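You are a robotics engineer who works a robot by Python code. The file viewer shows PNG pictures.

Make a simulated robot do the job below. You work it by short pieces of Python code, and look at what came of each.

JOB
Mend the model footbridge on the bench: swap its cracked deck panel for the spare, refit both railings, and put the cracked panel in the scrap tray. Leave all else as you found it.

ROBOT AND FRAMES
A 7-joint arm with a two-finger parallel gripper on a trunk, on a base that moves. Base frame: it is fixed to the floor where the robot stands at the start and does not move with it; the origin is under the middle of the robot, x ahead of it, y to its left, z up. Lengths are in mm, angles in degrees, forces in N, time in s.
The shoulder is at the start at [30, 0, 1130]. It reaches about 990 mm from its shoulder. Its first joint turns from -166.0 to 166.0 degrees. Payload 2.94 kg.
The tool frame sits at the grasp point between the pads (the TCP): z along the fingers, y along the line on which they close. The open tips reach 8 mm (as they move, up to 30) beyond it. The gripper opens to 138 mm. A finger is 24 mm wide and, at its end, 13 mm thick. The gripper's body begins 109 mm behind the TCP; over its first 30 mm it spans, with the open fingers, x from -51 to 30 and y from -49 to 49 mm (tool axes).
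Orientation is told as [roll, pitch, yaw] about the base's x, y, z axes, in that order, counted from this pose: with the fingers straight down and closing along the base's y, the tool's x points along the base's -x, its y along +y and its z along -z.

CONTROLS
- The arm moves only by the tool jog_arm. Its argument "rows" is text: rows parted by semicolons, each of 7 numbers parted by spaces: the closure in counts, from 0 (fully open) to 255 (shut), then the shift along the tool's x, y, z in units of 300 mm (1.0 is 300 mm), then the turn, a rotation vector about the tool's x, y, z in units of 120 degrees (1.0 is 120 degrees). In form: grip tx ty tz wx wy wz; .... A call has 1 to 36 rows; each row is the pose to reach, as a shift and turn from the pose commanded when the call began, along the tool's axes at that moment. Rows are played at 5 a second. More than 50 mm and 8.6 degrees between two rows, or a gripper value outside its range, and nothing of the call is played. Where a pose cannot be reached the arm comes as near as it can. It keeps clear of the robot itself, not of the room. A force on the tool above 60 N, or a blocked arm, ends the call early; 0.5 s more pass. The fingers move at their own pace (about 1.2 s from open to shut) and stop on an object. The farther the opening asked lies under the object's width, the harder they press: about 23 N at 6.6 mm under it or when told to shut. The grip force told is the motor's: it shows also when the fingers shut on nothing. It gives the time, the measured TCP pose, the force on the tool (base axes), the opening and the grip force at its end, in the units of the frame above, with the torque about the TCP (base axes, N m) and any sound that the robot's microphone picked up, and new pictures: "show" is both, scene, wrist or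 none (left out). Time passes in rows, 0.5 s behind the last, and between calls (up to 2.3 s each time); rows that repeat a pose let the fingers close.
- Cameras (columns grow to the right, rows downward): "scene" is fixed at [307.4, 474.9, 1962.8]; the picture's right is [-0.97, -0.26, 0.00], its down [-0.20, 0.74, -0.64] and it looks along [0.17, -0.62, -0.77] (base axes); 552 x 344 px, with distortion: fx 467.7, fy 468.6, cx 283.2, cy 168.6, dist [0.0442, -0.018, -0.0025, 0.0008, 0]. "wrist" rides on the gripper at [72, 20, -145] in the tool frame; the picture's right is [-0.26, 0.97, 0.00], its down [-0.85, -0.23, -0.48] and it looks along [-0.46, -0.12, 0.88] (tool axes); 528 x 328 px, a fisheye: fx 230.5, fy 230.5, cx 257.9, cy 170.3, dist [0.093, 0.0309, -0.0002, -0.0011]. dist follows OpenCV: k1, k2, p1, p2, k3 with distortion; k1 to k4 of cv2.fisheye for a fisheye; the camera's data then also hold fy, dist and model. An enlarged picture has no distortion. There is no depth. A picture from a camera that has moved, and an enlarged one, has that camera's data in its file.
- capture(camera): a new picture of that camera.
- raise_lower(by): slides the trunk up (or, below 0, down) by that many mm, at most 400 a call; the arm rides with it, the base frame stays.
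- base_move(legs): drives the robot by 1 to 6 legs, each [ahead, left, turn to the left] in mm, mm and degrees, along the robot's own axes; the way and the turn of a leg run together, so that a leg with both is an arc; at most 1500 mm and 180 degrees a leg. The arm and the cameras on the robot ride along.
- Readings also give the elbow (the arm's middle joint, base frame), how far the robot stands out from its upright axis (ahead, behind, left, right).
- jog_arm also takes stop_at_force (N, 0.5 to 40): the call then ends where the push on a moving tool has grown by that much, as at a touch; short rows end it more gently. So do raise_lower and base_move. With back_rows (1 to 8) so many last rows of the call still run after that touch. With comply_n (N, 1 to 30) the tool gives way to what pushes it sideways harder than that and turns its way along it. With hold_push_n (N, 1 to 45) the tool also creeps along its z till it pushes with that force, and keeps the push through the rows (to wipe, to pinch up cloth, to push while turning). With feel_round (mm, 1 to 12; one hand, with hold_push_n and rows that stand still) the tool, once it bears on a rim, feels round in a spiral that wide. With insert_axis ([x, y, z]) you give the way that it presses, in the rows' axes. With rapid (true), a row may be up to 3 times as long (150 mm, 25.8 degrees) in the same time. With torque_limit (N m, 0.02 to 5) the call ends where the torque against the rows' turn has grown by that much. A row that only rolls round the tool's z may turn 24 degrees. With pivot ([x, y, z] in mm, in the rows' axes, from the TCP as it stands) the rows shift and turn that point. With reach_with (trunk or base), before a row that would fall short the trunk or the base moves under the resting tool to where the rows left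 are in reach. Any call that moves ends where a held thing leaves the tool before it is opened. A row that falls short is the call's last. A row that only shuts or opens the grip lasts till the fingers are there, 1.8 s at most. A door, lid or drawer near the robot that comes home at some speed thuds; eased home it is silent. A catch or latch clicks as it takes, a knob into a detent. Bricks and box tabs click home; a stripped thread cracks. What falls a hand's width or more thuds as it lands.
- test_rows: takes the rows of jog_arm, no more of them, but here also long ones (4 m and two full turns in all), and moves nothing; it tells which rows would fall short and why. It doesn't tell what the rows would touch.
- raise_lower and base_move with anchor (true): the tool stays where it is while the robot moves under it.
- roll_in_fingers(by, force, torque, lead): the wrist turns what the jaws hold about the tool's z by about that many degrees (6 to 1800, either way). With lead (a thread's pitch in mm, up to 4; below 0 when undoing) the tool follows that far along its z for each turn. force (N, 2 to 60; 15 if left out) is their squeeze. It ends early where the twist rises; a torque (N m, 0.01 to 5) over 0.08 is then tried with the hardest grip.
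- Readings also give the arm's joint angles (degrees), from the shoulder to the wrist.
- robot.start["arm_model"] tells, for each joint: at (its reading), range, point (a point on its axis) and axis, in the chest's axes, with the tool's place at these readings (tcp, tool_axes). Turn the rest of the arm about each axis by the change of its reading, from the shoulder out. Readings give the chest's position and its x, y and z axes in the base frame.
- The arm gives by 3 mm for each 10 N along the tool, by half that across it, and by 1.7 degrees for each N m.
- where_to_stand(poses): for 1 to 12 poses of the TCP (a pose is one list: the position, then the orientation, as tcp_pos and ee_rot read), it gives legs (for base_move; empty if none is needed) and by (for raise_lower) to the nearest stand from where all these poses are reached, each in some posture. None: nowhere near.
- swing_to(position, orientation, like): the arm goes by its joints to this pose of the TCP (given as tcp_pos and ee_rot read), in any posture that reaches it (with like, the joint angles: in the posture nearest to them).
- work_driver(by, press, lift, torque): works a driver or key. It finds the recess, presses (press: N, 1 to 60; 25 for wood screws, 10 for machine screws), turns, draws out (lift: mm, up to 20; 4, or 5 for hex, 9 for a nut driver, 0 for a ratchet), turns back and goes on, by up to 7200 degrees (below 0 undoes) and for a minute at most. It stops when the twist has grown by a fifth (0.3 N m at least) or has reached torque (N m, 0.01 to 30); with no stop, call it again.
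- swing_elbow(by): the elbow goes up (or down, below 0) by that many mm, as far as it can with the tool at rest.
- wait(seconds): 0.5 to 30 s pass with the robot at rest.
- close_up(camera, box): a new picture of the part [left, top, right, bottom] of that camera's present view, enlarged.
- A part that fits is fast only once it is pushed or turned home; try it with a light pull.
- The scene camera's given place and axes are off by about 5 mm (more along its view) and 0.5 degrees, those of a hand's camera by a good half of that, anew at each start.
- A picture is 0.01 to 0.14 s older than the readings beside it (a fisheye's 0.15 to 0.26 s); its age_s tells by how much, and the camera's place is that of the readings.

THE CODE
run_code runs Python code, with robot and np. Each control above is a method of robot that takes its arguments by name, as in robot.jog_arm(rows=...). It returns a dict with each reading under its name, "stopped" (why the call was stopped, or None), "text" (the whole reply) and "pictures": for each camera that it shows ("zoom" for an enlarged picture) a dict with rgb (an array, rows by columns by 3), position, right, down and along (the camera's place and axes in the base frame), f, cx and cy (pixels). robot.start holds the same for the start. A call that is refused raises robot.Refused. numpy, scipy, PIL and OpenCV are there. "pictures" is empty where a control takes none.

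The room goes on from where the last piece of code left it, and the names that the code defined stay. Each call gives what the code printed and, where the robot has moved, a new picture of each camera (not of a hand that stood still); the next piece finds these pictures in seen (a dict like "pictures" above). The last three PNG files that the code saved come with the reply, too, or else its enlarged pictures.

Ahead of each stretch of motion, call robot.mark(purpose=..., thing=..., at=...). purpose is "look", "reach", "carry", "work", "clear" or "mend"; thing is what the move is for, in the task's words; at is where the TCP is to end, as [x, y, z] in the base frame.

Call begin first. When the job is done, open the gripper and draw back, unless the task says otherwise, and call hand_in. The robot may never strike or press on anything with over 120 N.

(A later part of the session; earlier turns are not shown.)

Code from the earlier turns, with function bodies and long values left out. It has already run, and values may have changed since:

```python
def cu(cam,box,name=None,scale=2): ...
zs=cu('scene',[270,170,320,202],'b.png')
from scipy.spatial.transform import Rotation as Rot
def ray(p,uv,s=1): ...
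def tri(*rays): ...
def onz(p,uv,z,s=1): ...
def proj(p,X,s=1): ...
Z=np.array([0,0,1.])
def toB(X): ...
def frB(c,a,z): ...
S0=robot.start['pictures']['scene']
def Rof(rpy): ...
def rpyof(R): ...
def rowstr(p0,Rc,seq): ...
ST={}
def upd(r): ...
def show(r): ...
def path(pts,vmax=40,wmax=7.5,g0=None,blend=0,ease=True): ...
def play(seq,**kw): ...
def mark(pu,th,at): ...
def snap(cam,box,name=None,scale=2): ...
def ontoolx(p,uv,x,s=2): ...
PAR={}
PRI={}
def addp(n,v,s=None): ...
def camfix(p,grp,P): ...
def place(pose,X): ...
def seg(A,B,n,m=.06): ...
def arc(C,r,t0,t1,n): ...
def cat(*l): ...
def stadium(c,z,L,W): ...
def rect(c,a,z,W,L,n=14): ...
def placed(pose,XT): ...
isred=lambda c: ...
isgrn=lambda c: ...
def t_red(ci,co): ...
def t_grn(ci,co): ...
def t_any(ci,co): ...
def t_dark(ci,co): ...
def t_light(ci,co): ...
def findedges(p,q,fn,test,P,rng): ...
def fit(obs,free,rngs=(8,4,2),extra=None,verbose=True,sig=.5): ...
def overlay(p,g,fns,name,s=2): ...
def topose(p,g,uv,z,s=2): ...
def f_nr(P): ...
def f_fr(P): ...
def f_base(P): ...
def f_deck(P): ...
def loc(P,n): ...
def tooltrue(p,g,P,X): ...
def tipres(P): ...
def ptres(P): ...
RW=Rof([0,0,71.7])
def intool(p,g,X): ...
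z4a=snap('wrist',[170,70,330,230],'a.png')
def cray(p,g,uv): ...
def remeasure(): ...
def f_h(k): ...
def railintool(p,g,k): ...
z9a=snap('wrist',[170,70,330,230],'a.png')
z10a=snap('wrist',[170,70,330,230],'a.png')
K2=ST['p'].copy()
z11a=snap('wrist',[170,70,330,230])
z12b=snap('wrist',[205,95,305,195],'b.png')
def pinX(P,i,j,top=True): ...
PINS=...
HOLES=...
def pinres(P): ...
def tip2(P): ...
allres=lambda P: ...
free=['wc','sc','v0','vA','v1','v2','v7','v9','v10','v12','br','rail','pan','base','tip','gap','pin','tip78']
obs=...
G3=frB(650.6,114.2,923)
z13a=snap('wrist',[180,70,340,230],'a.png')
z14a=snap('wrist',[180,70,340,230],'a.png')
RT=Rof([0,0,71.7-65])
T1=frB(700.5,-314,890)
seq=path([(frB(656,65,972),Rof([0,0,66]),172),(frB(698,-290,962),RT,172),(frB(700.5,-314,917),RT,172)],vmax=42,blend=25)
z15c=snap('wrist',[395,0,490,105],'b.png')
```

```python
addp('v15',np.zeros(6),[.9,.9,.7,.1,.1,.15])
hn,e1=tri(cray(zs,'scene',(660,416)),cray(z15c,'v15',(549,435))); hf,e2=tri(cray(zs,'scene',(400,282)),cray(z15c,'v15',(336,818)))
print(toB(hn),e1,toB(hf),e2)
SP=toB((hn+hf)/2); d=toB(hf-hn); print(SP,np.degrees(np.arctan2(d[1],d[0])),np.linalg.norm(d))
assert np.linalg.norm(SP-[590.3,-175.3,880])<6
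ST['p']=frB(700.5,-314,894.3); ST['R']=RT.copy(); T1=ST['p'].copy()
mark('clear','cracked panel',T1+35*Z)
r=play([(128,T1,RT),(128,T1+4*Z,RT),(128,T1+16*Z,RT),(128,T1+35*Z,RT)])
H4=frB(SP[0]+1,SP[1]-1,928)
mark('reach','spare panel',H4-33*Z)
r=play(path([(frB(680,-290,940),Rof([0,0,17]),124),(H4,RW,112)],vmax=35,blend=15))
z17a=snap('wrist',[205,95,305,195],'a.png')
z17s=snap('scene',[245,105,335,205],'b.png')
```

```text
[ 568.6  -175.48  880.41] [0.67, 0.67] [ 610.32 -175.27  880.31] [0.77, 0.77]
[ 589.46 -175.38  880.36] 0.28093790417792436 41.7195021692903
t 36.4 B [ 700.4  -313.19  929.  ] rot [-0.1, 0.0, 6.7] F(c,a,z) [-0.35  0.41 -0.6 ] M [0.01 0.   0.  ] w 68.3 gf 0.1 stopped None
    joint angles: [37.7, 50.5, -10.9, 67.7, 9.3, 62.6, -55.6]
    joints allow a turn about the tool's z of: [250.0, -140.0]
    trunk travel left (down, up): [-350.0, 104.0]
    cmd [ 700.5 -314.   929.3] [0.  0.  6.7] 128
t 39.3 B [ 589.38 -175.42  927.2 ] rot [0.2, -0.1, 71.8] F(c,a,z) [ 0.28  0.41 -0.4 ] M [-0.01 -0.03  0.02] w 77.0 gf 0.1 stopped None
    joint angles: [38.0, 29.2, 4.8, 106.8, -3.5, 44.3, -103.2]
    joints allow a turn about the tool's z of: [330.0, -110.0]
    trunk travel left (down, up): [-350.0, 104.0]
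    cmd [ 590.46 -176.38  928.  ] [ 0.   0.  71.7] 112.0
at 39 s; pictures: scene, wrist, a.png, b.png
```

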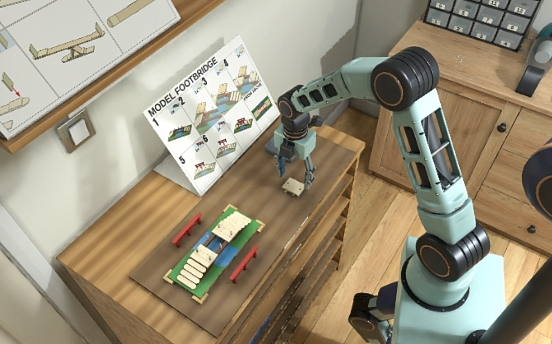

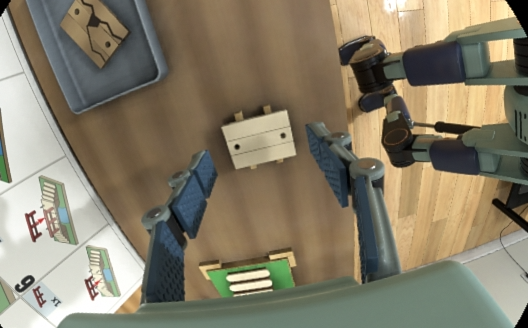

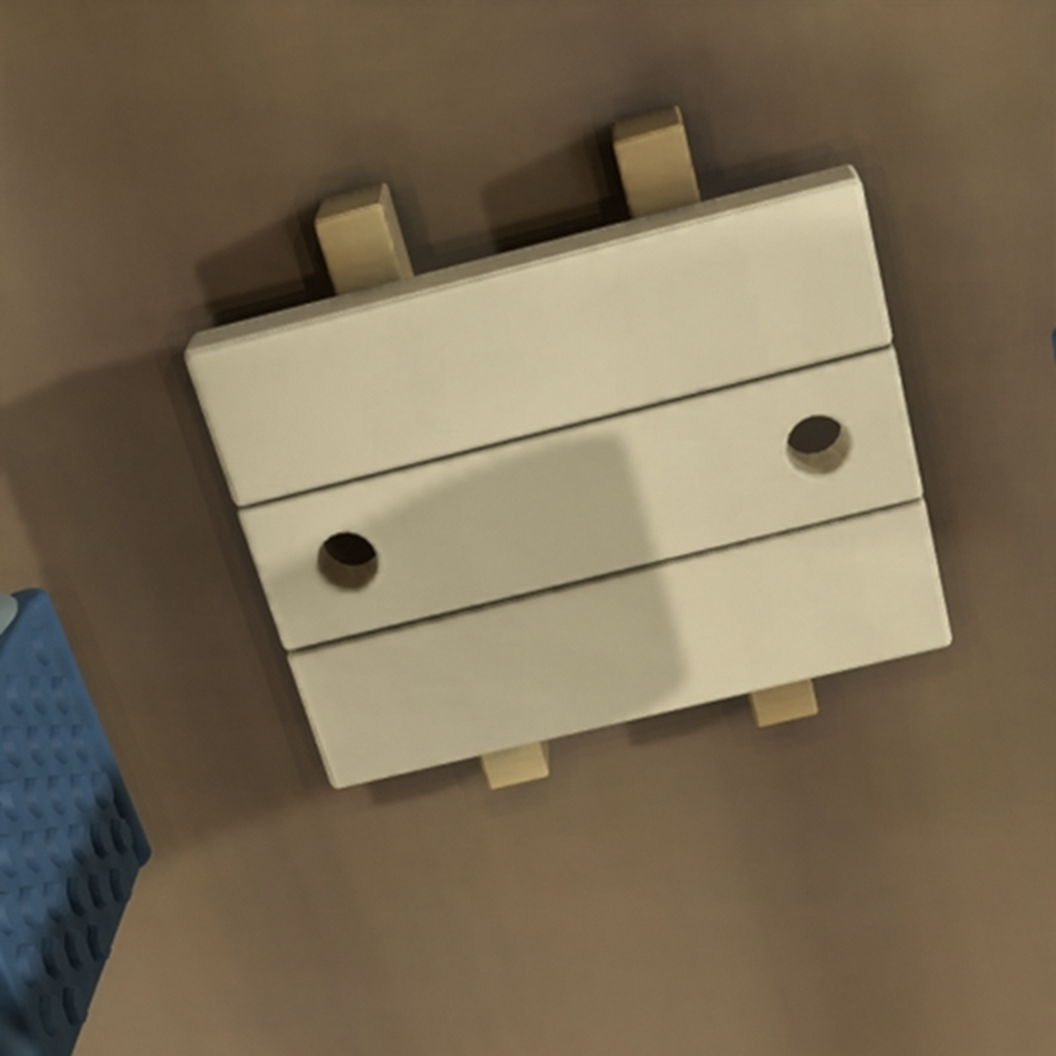

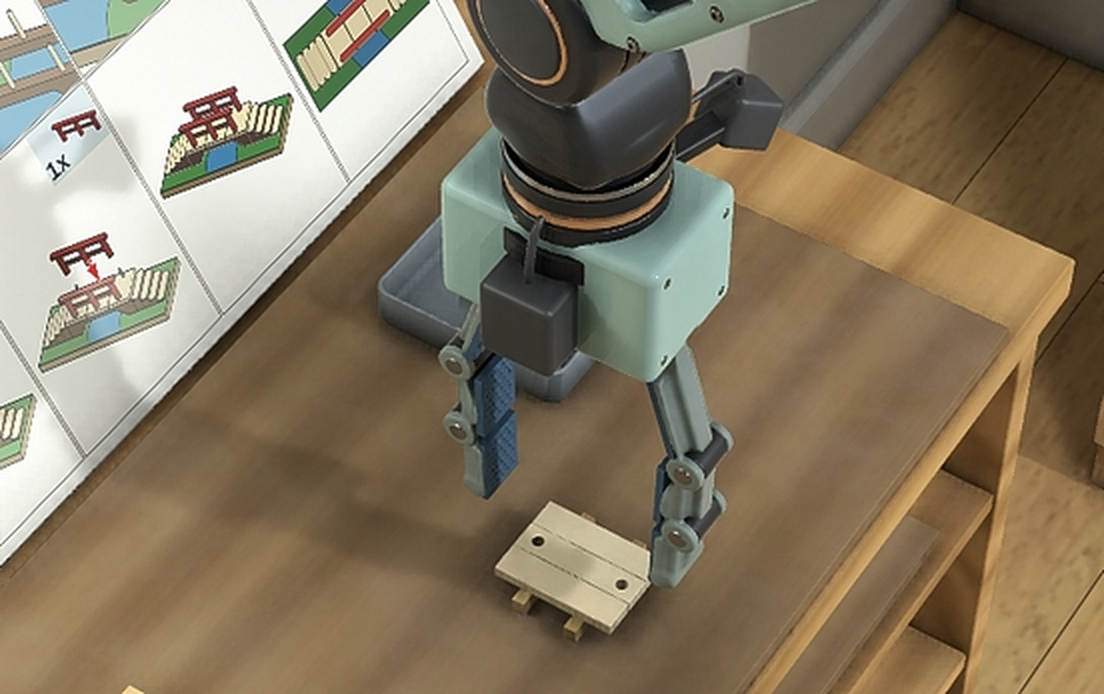

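```python
def toolray(p,uv):
    o,d=ray(camfix(p,'none',PAR),uv,2); return p['Rt'].T@(o-p['tcp']),p['Rt'].T@d
def attoolz(p,uv,z):
    o,d=toolray(p,uv); return o+d*(z-o[2])/d[2]
def holepair(p,u1,u2,dist=42):
    zs_=np.linspace(-10,90,1001); ds=[np.linalg.norm(attoolz(p,u1,z)-attoolz(p,u2,z)) for z in zs_]; z=np.interp(dist,ds,zs_)
    A,B=attoolz(p,u1,z),attoolz(p,u2,z); return (A+B)/2,round(float(np.degrees(np.arctan2((B-A)[0],(B-A)[1]))),2)
print('cracked before',holepair(z12b,(349,551),(819,433)),'in hand',holepair(z14a,(365,622),(694,543)))
print('spare',holepair(z17a,(349,560),(819,444)))
G4=frB(590.6,-175.3,893.7)
mark('reach','spare panel',G4)
r=play(path([(G4,RW,125)],vmax=15)+[(172,G4,RW)]*3)
z18a=snap('wrist',[180,70,340,230],'a.png')
z18s=snap('scene',[265,160,325,205],'b.png')
```

```text
cracked before (array([-0.12, -0.6 , 46.4 ]), -0.09) in hand (array([-1.44, -1.04, 14.38]), -0.25)
spare (array([-2.25,  0.06, 47.26]), -0.28)
t 41.7 B [ 590.89 -174.59  893.3 ] rot [0.2, -0.1, 71.8] F(c,a,z) [-0.06  0.19 -0.4 ] M [-0.04  0.01 -0.01] w 57.5 gf 22.6 stopped None
    mean force: [-0.06, -0.21, 0.08]
    joint angles: [37.6, 33.0, 4.6, 107.5, -4.0, 39.8, -102.6]
    joints allow a turn about the tool's z of: [330.0, -120.0]
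    trunk travel left (down, up): [-350.0, 104.0]
    cmd [ 590.6 -175.3  893.7] [ 0.   0.  71.7] 172
at 42 s; pictures: scene, wrist, a.png, b.png
```

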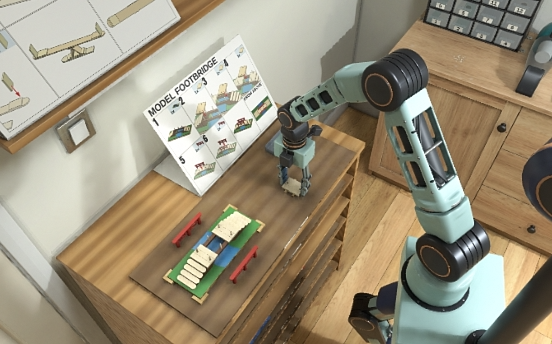

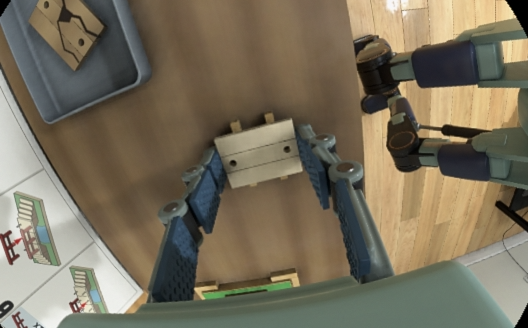

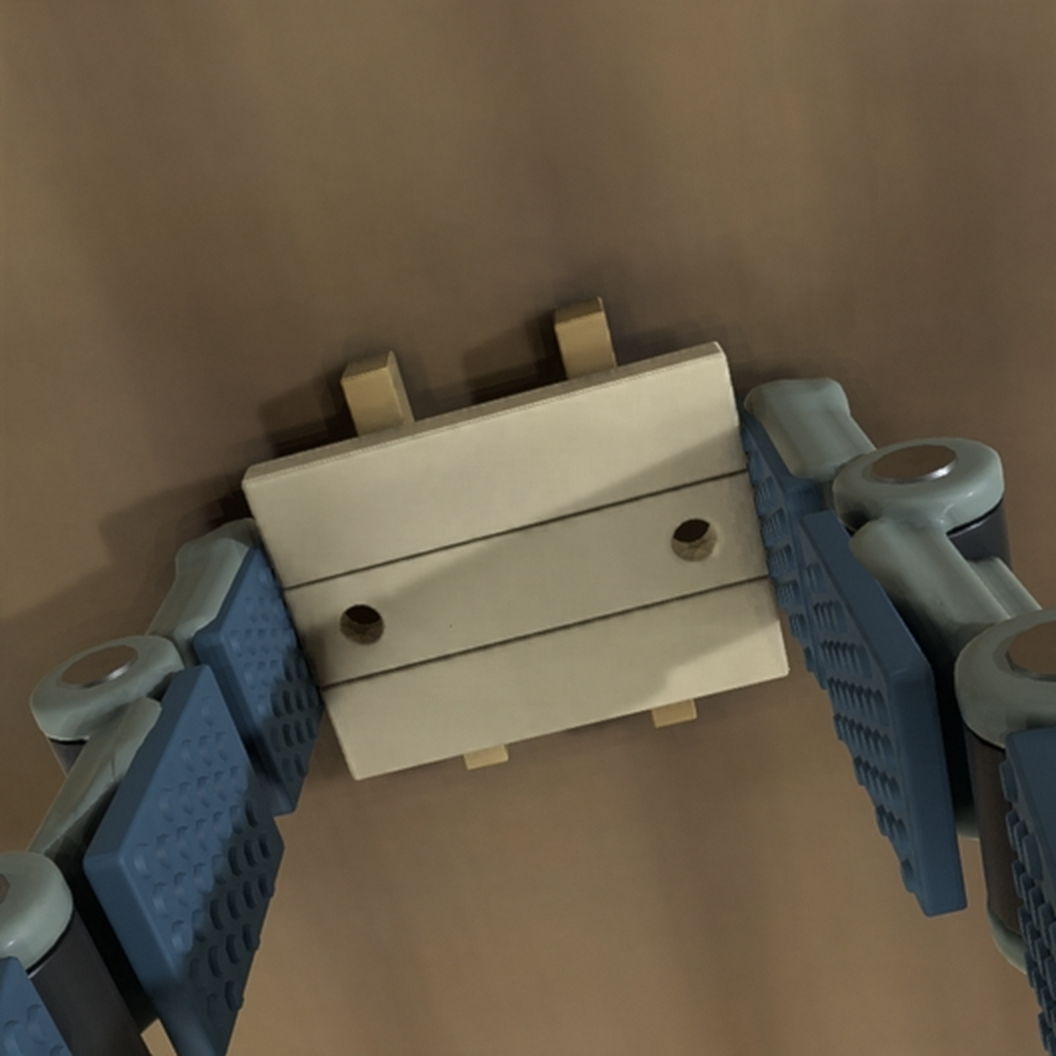

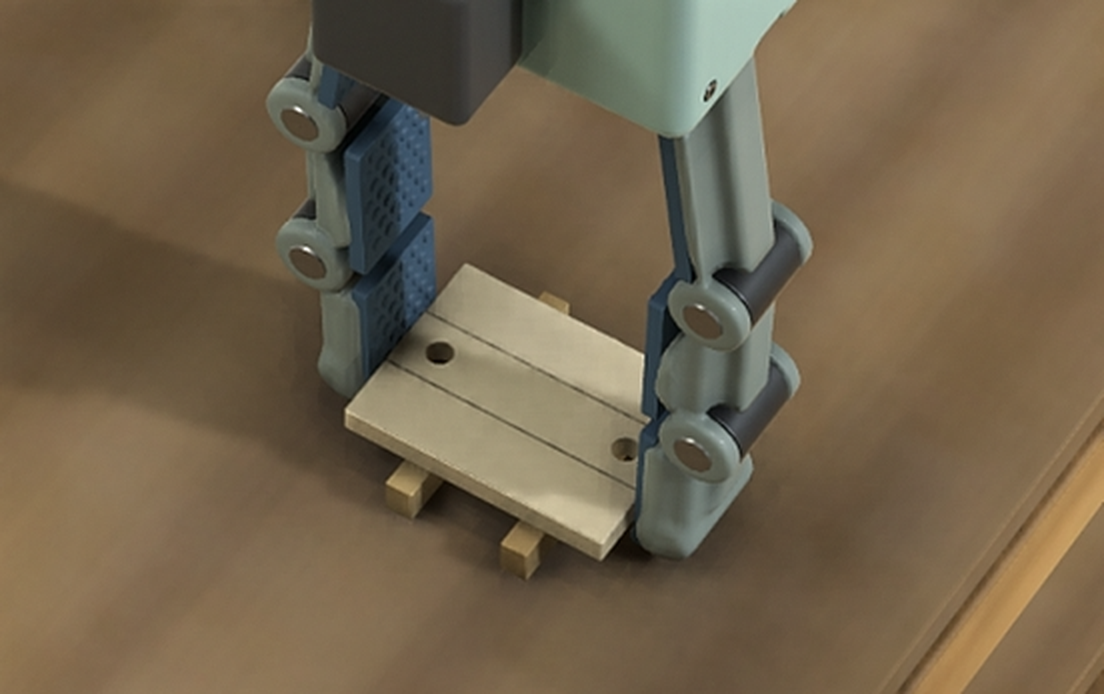

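```python
mark('carry','spare panel',G3)
r=play(path([(G4+35*Z,RW,172),(frB(645,30,968),RW,172),(frB(650.6,108,962),RW,172),(G3+28*Z,RW,172)],vmax=40,blend=20))
z19a=snap('wrist',[180,70,340,230],'a.png')
z19b=snap('wrist',[210,110,310,210],'c.png')
z19s=snap('scene',[175,205,260,275],'b.png')
```

```text
t 44.4 B [651.53 115.85 951.  ] rot [0.0, -0.1, 71.8] F(c,a,z) [0.25 0.19 0.1 ] M [0.02 0.04 0.02] w 57.5 gf 23.1 stopped None
    joint angles: [7.4, 36.3, 9.0, 89.9, -6.5, 54.3, -68.2]
    joints allow a turn about the tool's z of: [280.0, -140.0]
    trunk travel left (down, up): [-350.0, 104.0]
    cmd [650.6 114.2 951. ] [ 0.   0.  71.7] 172.0
at 44 s; pictures: scene, wrist, a.png, c.png, b.png
```

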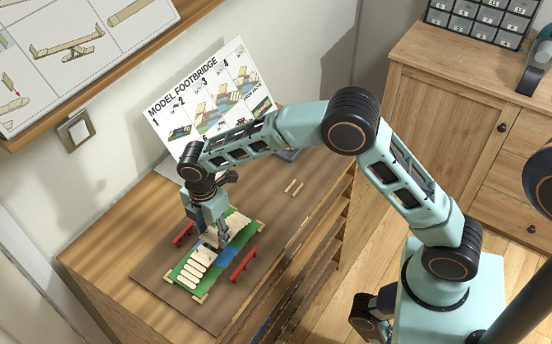

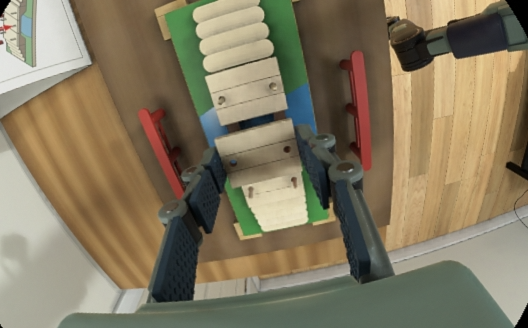

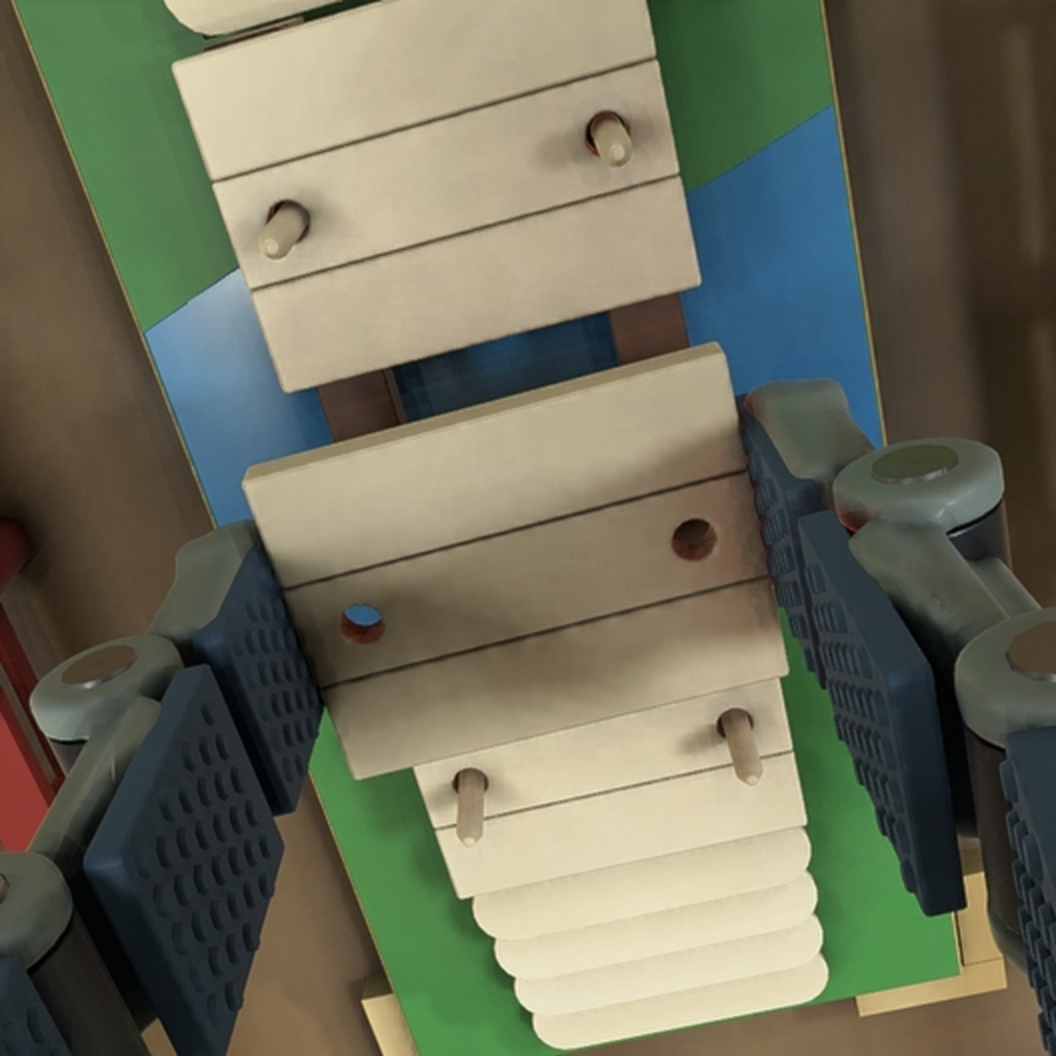

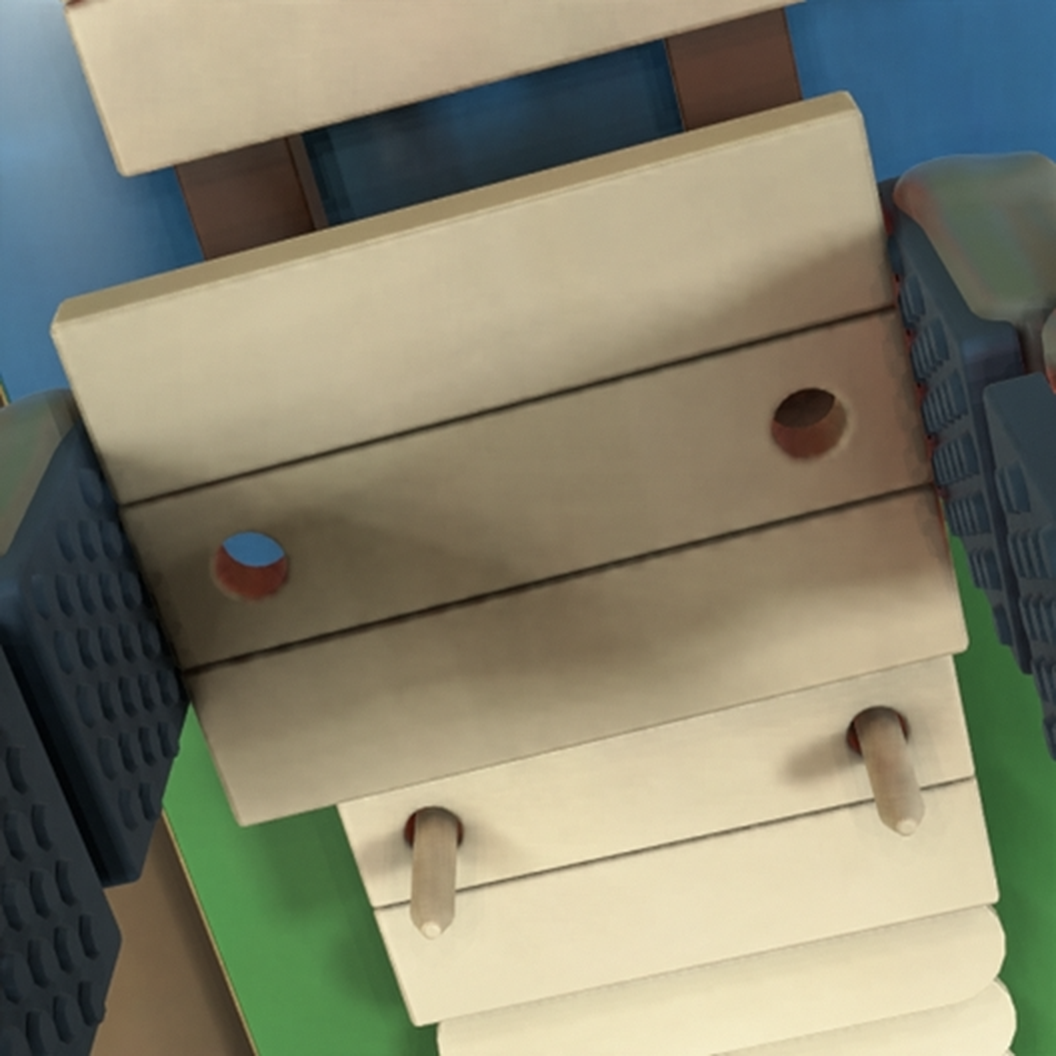

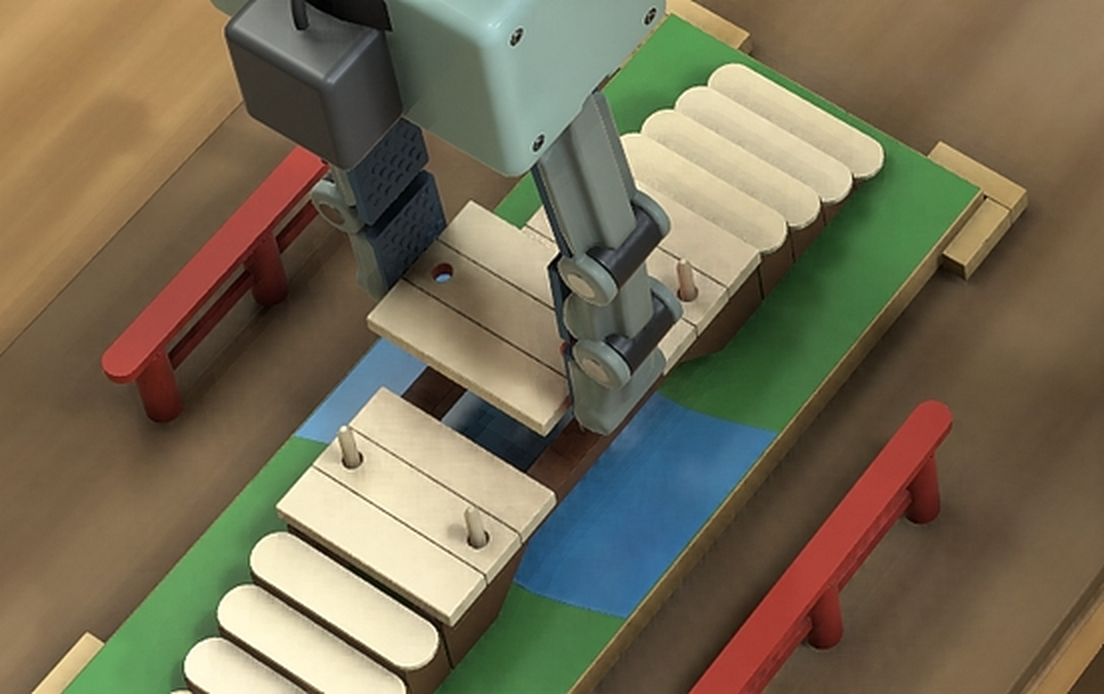

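```python
def fitview(p,g,pins,holes,edges=(),sg=1.5):
    if g not in PAR: addp(g,np.zeros(6),[1.5,1.5,1.5,.12,.12,.25])
    def ex(P):
        l=[(proj(camfix(p,g,P),pinX(P,*k),2)[0]-uv)/sg for k,uv in pins.items()]+[(proj(camfix(p,g,P),pinX(P,*k,False),2)[0]-uv)/sg for k,uv in holes.items()]
        return np.concatenate(l) if l else np.zeros(0)
    fit([(p,g,f_base,t_grn)],[g],rngs=(.3,),extra=ex,verbose=False)
    fit([(p,g,f_base,t_grn)]+list(edges),[g],rngs=(3,1.5),extra=ex,verbose=False)
    print(g,PAR[g],'res',np.abs(ex(PAR)).max() if len(ex(PAR)) else None)
fitview(z14a,'v14',{(1,-1):(263,251),(-1,-1):(613,154),(1,1):(468,850),(-1,1):(756,786)},{(1,-1):(279,226),(-1,-1):(604,135),(1,1):(470,794),(-1,1):(737,733)})
fitview(z19a,'v19',{(1,-1):(271,246),(-1,-1):(617,152),(1,1):(468,840),(-1,1):(753,778)},{(1,-1):(287,221),(-1,-1):(608,133),(1,1):(470,785),(-1,1):(735,725)})
fitview(z13a,'v13',{(1,-1):(219,311),(-1,-1):(627,200),(1,1):(459,971),(-1,1):(783,903),(1,0):(355,681),(-1,0):(713,596)},{(1,-1):(245,276),(-1,-1):(616,171),(1,1):(463,900),(-1,1):(762,833)})
def pinpair(p,g,z=0):
    A,B=[intool(p,g,place(PAR['br'],np.array([i*21.,0,z]))) for i in (1,-1)]; return (A+B)/2,round(float(np.degrees(np.arctan2((B-A)[0],(B-A)[1]))),2)
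print('gripped cracked: pins',pinpair(z13a,'v13'),'holes',holepair(z14a,(365,622),(694,543)))
print('lifted cracked: pins',pinpair(z14a,'v14',16))
print('now: pins',pinpair(z19a,'v19',16),'holes',holepair(z19a,(362,624),(694,540)),holepair(z19b,(250,565),(811,424)))
```

```text
v14 [-0.6   0.15 -3.71  0.08  0.1   0.02] res 1.7172828748493885
v19 [-1.35 -0.41 -0.1  -0.09  0.17  0.07] res 1.531160231798064
v13 [ 0.2   0.04 -0.35  0.07  0.17  0.06] res 2.07664485160141
gripped cracked: pins (array([-1.92,  1.35, 13.62]), -0.02) holes (array([-1.44, -1.04, 14.38]), -0.25)
lifted cracked: pins (array([-0.47, -0.11, 23.45]), 0.02)
now: pins (array([-0.49,  1.13, 26.36]), -0.43) holes (array([-0.27, -0.05, 12.72]), 0.44) (array([ 0.1 ,  0.06, 11.76]), 0.34)
at 44 s; pictures: none, as the robot has not moved
```

```python
names=['zw','zA','z1a','z1b','z2a','z3a','z4a','z5a','z7a','z8a','z9a','z10a','z10b','z12a','z12b','z13a','z14a','z15c','z17a','z18a','z19a','z19b']
for n in names:
    p=globals()[n]; A=np.stack([p['right'],p['down'],p['along']],1)
    print(n,p['Rt'].T@(p['position']-p['tcp']),np.round(p['Rt'].T@A[:,2],4).tolist(),np.round(p['Rt'].T@A[:,0],4).tolist(),p['f'],p['cx'],p['cy'])
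```

```text
zw [  71.9   20.4 -145.7] [-0.4591, -0.1244, 0.8796] [-0.263, 0.9648, -0.0008] 721.7 520.6 -112.6
zA [  72.55   21.25 -145.24] [-0.4584, -0.1249, 0.88] [-0.2618, 0.9651, 0.0006] 761.4 448.9 -32.6
z1a [  70.25   20.97 -146.05] [-0.4593, -0.1253, 0.8794] [-0.2622, 0.965, 0.0006] 857.4 380.4 451.3
z1b [  70.25   20.97 -146.05] [-0.4593, -0.1253, 0.8794] [-0.2622, 0.965, 0.0006] 1075.3 253.3 265.4
z2a [  72.44   19.65 -144.69] [-0.4561, -0.1222, 0.8816] [-0.2595, 0.9657, -0.0002] 744.2 329.8 392.7
z3a [  71.2    19.47 -145.45] [-0.4578, -0.124, 0.8804] [-0.2598, 0.9656, 0.0009] 704.8 291.5 334.1
z4a [  69.9    19.66 -146.18] [-0.4569, -0.1212, 0.8812] [-0.2609, 0.9654, -0.0025] 704.8 291.5 334.1
z5a [  69.81   20.32 -145.87] [-0.4579, -0.1237, 0.8803] [-0.2601, 0.9656, 0.0005] 704.8 291.5 334.1
z7a [  71.02   20.25 -144.22] [-0.4579, -0.1241, 0.8804] [-0.2607, 0.9654, 0.0004] 751.1 237.7 374.1
z8a [  71.42   19.91 -145.52] [-0.46, -0.1231, 0.8793] [-0.26, 0.9656, -0.0009] 704.8 291.5 334.1
z9a [  71.11   20.54 -146.12] [-0.4588, -0.1231, 0.88] [-0.2589, 0.9659, 0.0001] 704.8 291.5 334.1
z10a [  70.82   19.46 -144.82] [-0.4592, -0.1218, 0.8799] [-0.2617, 0.9652, -0.003] 704.8 291.5 334.1
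z10b [  70.82   19.46 -144.82] [-0.4592, -0.1218, 0.8799] [-0.2617, 0.9652, -0.003] 591.7 -49.7 379.9
z12a [  71.49   19.31 -146.1 ] [-0.4586, -0.1236, 0.88] [-0.2601, 0.9656, 0.0001] 615.9 257.1 326.9
z12b [  71.49   19.31 -146.1 ] [-0.4586, -0.1236, 0.88] [-0.2601, 0.9656, 0.0001] 1172.1 279.4 399.2
z13a [  69.66   21.34 -145.66] [-0.4566, -0.1235, 0.8811] [-0.2604, 0.9655, 0.0003] 705.3 256.4 333.8
z14a [  70.79   19.06 -145.77] [-0.4576, -0.1221, 0.8808] [-0.2599, 0.9656, -0.0011] 705.3 256.4 333.8
z15c [  71.39   20.14 -145.38] [-0.4578, -0.1265, 0.88] [-0.2644, 0.9643, 0.0011] 607.7 -402.1 700.8
z17a [  69.87   20.08 -145.15] [-0.4572, -0.1231, 0.8808] [-0.2596, 0.9657, 0.0002] 1172.1 279.4 399.2
z18a [  71.54   20.69 -145.25] [-0.4582, -0.1224, 0.8804] [-0.2588, 0.9659, -0.0004] 705.3 256.4 333.8
z19a [  71.42   20.12 -145.22] [-0.46, -0.1227, 0.8794] [-0.2609, 0.9654, -0.0018] 705.3 256.4 333.8
z19b [  71.42   20.12 -145.22] [-0.46, -0.1227, 0.8794] [-0.2609, 0.9654, -0.0018] 1184.1 252.5 319.0
at 44 s; pictures: none, as the robot has not moved
```

```python
Ms=[];ts=[]
for n in names:
    p=globals()[n]; A=np.stack([p['right'],p['down'],p['along']],1); Ms.append(p['Rt'].T@A); ts.append(p['Rt'].T@(p['position']-p['tcp']))
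MR=Rot.from_matrix(np.array(Ms)).mean().as_matrix(); Mt=np.array([71.5,20.1,-145.4]); print(np.mean(ts,0))
def tie(p):
    if p['position'][2]>1900: return p
    A=Rot.from_matrix(np.stack([p['right'],p['down'],p['along']],1)).as_matrix()
    p['tcp_read']=p.get('tcp_read',p['tcp']); p['Rt']=A@MR.T; p['tcp']=p['position']-p['Rt']@Mt; return p
for n,p in list(globals().items()):
    if isinstance(p,dict) and 'rgb' in p and 'tcp' in p and n.startswith('z'): tie(p)
_snap=snap
def snap(*a,**k): return tie(_snap(*a,**k))
PINS+=[(z14a,'v14',{(1,-1):(263,251),(-1,-1):(613,154),(1,1):(468,850),(-1,1):(756,786)}),(z19a,'v19',{(1,-1):(271,246),(-1,-1):(617,152),(1,1):(468,840),(-1,1):(753,778)}),
 (z13a,'v13',{(1,-1):(219,311),(-1,-1):(627,200),(1,1):(459,971),(-1,1):(783,903),(1,0):(355,681),(-1,0):(713,596)})]
HOLES+=[(z14a,'v14',{(1,-1):(279,226),(-1,-1):(604,135),(1,1):(470,794),(-1,1):(737,733)}),(z19a,'v19',{(1,-1):(287,221),(-1,-1):(608,133),(1,1):(470,785),(-1,1):(735,725)}),
 (z13a,'v13',{(1,-1):(245,276),(-1,-1):(616,171),(1,1):(463,900),(-1,1):(762,833)})]
for g in ('v13','v14','v19'): PRI[g]=(PRI[g][0],np.array([.9,.9,.7,.1,.1,.15]))
obs+=[(z13a,'v13',f_base,t_grn),(z14a,'v14',f_base,t_grn),(z19a,'v19',f_base,t_grn)]; free+=['v13','v14','v19']
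M=fit(obs,free,rngs=(2,1.5),extra=allres)
print(np.abs(pinres(PAR)).max(),pinres(PAR).std(),tip2(PAR),tipres(PAR))
print('gripped cracked: pins',pinpair(z13a,'v13'),'holes',holepair(z14a,(365,622),(694,543)))
print('lifted cracked: pins',pinpair(z14a,'v14',16))
print('now: pins',pinpair(z19a,'v19',16),pinpair(z19a,'v19',0),'holes',holepair(z19a,(362,624),(694,540)),holepair(z19b,(250,565),(811,424)))
```

```text
[  71.03   20.11 -145.48]
n/med px [(75, 0.07), (75, 0.1), (75, 0.24), (75, 0.2), (74, 0.1), (74, 0.1), (64, 0.29), (51, 0.24), (44, 0.33), (38, 0.08), (39, 0.14), (37, 0.1), (19, 0.11), (21, 0.17), (61, 0.22), (38, 0.34), (13, 0.13), (59, 0.27), (20, 0.29), (33, 0.16), (18, 0.09), (16, 0.19), (56, 0.46), (16, 0.17), (21, 0.12), (21, 0.15)]
wc [-2.89  3.19  2.44  0.51  0.22 -0.02]
sc [-4.5  -8.22  3.72 -0.02 -0.04  0.19]
v0 [ 2.01 -0.89  0.59 -0.18  0.1   0.08]
vA [-2.1   2.94 -0.25 -0.07  0.05  0.03]
v1 [ 0.13 -0.84 -0.86  0.    0.09  0.01]
v2 [ 0.82  0.7   1.82 -0.03  0.01 -0.06]
v7 [ 0.82  0.73  0.9   0.06 -0.13  0.06]
v9 [ 0.13 -0.69  0.66  0.11  0.04 -0.11]
v10 [-0.18 -0.29 -0.08 -0.05  0.01 -0.07]
v12 [-0.73  0.12 -0.44  0.06  0.    0.08]
br [649.28 116.37 909.74   0.22]
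rail [ 20.92  35.86 113.64  10.31]
pan [57.82 42.35 43.7 ]
base [108.63 259.23  30.02]
tip [22.01 11.85]
gap [0.42]
pin [20.97 43.94 15.75]
tip78 [19.89]
v13 [0.38 0.03 0.21 0.05 0.11 0.05]
v14 [-0.42  0.12 -3.04  0.03  0.06  0.01]
v19 [-1.14 -0.43  0.41 -0.1   0.11  0.06]
2.3156137259115135 0.8350385187896755 [-1.2  -0.42 -0.44 -0.18  0.27  0.66  0.43  1.23 -0.19  0.08] [-0.16 -0.46  0.05  0.44 -0.2   0.82  0.81  1.19  1.01 -0.24]
gripped cracked: pins (array([-1.23,  0.22, 13.08]), -0.05) holes (array([-1.86, -0.15, 14.41]), -0.32)
lifted cracked: pins (array([-0.8 ,  0.81, 23.19]), -0.04)
now: pins (array([-0.94,  1.09, 25.6 ]), -0.43) (array([-0.92,  1.05, 41.6 ]), -0.43) holes (array([-0.88, -0.14, 12.42]), 0.43) (array([-0.5 , -0.03, 11.46]), 0.33)
at 44 s; pictures: none, as the robot has not moved
```

```python
RP=Rof([0,0,70.9]); c5,a5=649.5,114.3
mark('carry','spare panel',frB(c5,a5,921))
seq=[(172,frB(c5,a5,z),RP) for z in (948,945,942.5,940,937,933,929,926,923.5,921.5,919.5,917.5)]
r=play(seq,stop_at_force=3.5)
z20a=snap('wrist',[180,70,340,230],'a.png')
z20s=snap('scene',[175,205,260,275],'b.png')
```

```text
t 47.4 B [647.42 114.87 921.6 ] rot [0.0, 0.0, 71.0] F(c,a,z) [-0.5  -0.38  0.7 ] M [0.   0.   0.02] w 57.5 gf 22.9 stopped stopped in row 12: the force on the tool changed by as much as was asked; the commanded pose now lies on the row's line, as far along as the tool got
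    joint angles: [7.0, 38.6, 8.5, 91.5, -6.8, 50.4, -66.9]
    joints allow a turn about the tool's z of: [280.0, -140.0]
    trunk travel left (down, up): [-350.0, 104.0]
    stopped in row 12: the force on the tool changed by as much as was asked; the commanded pose now lies on the row's line, as far along as the tool got
    cmd [647.42 114.87 921.6 ] [ 0.  0. 71.] 172
at 47 s; pictures: scene, wrist, a.png, b.png
```

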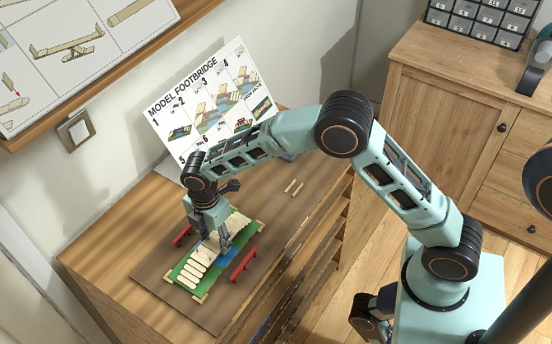

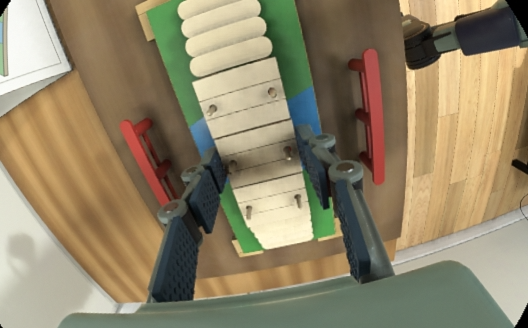

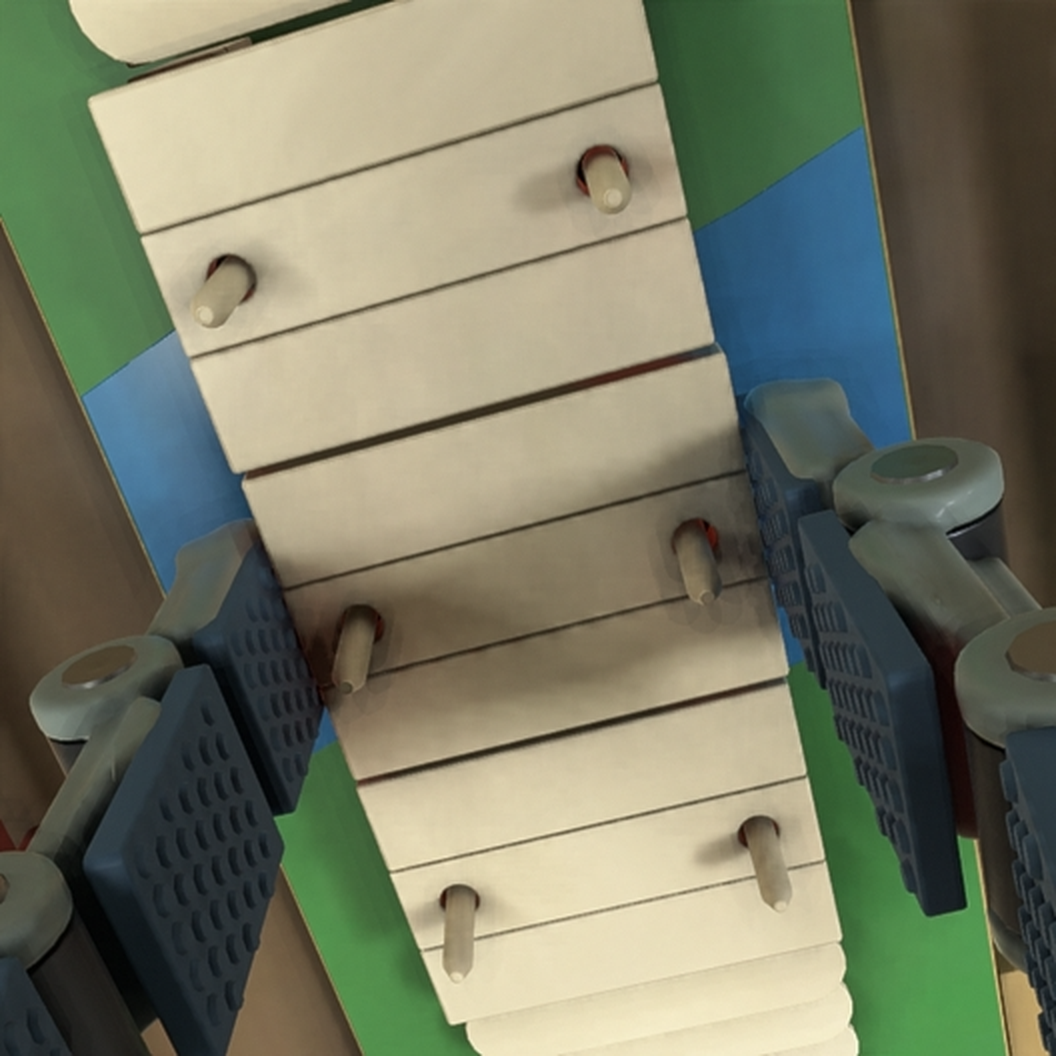

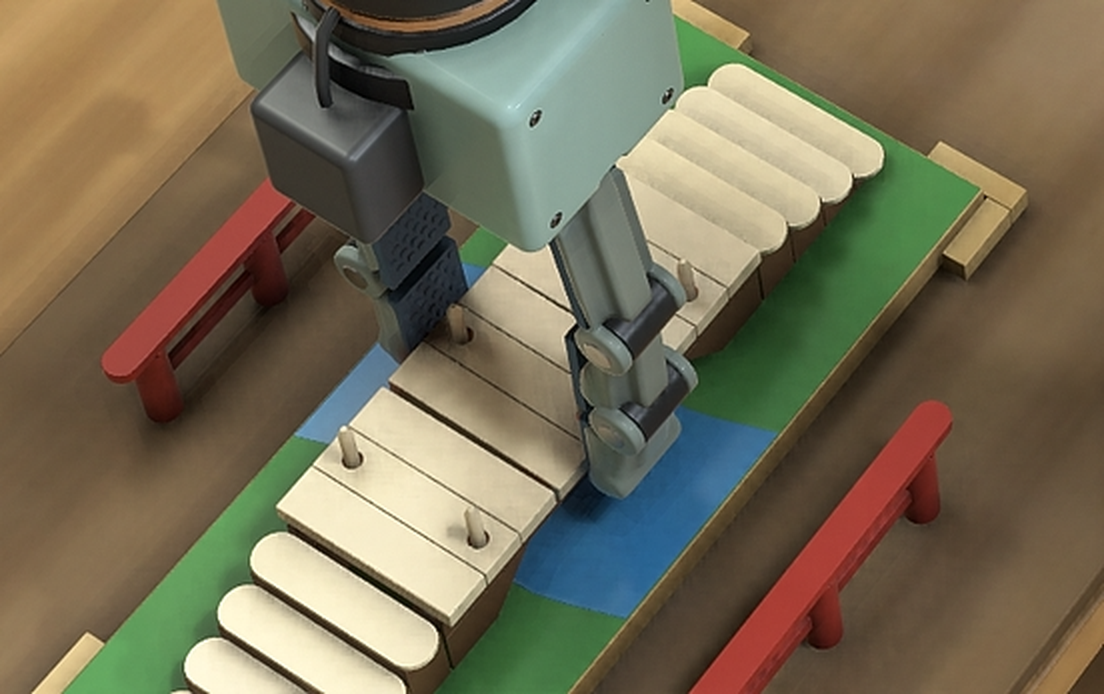

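```python
ST['p']=frB(c5,a5,921.3); ST['R']=RP.copy(); P5=ST['p'].copy()
mark('clear','spare panel',P5+36*Z)
r=play([(128,P5,RP),(128,P5+4*Z,RP),(128,P5+17*Z,RP),(128,P5+36*Z,RP)])
z21a=snap('wrist',[205,95,305,195],'c.png')
mark('reach','far railing',K2)
r=play(path([(frB(718,113.8,960),RW,185),(frB(745,113.8,950),RW,200),(frB(745,113.8,936),RW,200)],vmax=30,blend=10))
z22a=snap('wrist',[170,70,330,230])
z22s=snap('scene',[160,200,260,280],'b.png')
def railview(p,g,guess):
    # rail top outline in one wrist view; level in the world, size known
    PAR[g]=np.zeros(6); addp('k'+g,list(guess)+[0.3],[5,5,3,3])
    fit([(p,g,f_h('k'+g),t_red)],['k'+g],rngs=(10,4,2),verbose=False)
    E=railintool(p,g,'k'+g); print(g,PAR['k'+g],'centre in tool',E.mean(0),'angle',round(float(np.degrees(np.arctan2(E[0,1]-E[1,1],E[0,0]-E[1,0]))),2)); return E
railview(z4a,'w4',(629.5,115,975)); railview(z9a,'w9',(671,115,975)); railview(z10a,'w10',(745,115,903)); railview(z11a,'w11',(745,115,903)); railview(z22a,'w22',(745,115,903))
overlay(z22a,'w22',[f_h('kw22')],'a.png')
```

```text
t 49.0 B [648.11 116.58 956.5 ] rot [0.0, -0.1, 71.0] F(c,a,z) [-0.    0.63  0.  ] M [0.02 0.01 0.  ] w 67.9 gf 0.0 stopped None
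    joint angles: [7.3, 35.4, 9.0, 90.4, -6.3, 54.7, -67.2]
    joints allow a turn about the tool's z of: [280.0, -140.0]
    trunk travel left (down, up): [-350.0, 104.0]
    cmd [649.5 114.3 957.3] [ 0.   0.  70.9] 128
t 50.5 B [745.14 114.54 935.1 ] rot [0.1, 0.2, 71.6] F(c,a,z) [ 0.39 -1.14  0.4 ] M [0.01 0.03 0.01] w 29.9 gf 0.1 stopped None
    joint angles: [8.0, 51.7, 8.4, 64.2, -7.5, 64.7, -71.2]
    joints allow a turn about the tool's z of: [270.0, -120.0]
    trunk travel left (down, up): [-350.0, 104.0]
    cmd [745.  113.8 936. ] [ 0.   0.  71.7] 200.0
w4 [629.05 115.9  976.3    0.25] centre in tool [-2.13  0.01  4.52] angle 0.05
w9 [670.37 116.36 975.76   0.33] centre in tool [-1.06 -0.01  5.49] angle 0.08
w10 [744.56 117.14 903.83   0.32] centre in tool [-1.03  0.07  5.52] angle 0.02
w11 [743.96 116.32 903.44   0.3 ] centre in tool [-1.69 -0.89 35.7 ] angle -0.03
w22 [744.89 116.48 900.77   0.41] centre in tool [-1.38 -0.01 33.07] angle -0.05
at 51 s; pictures: scene, wrist, c.png, b.png, a.png
```

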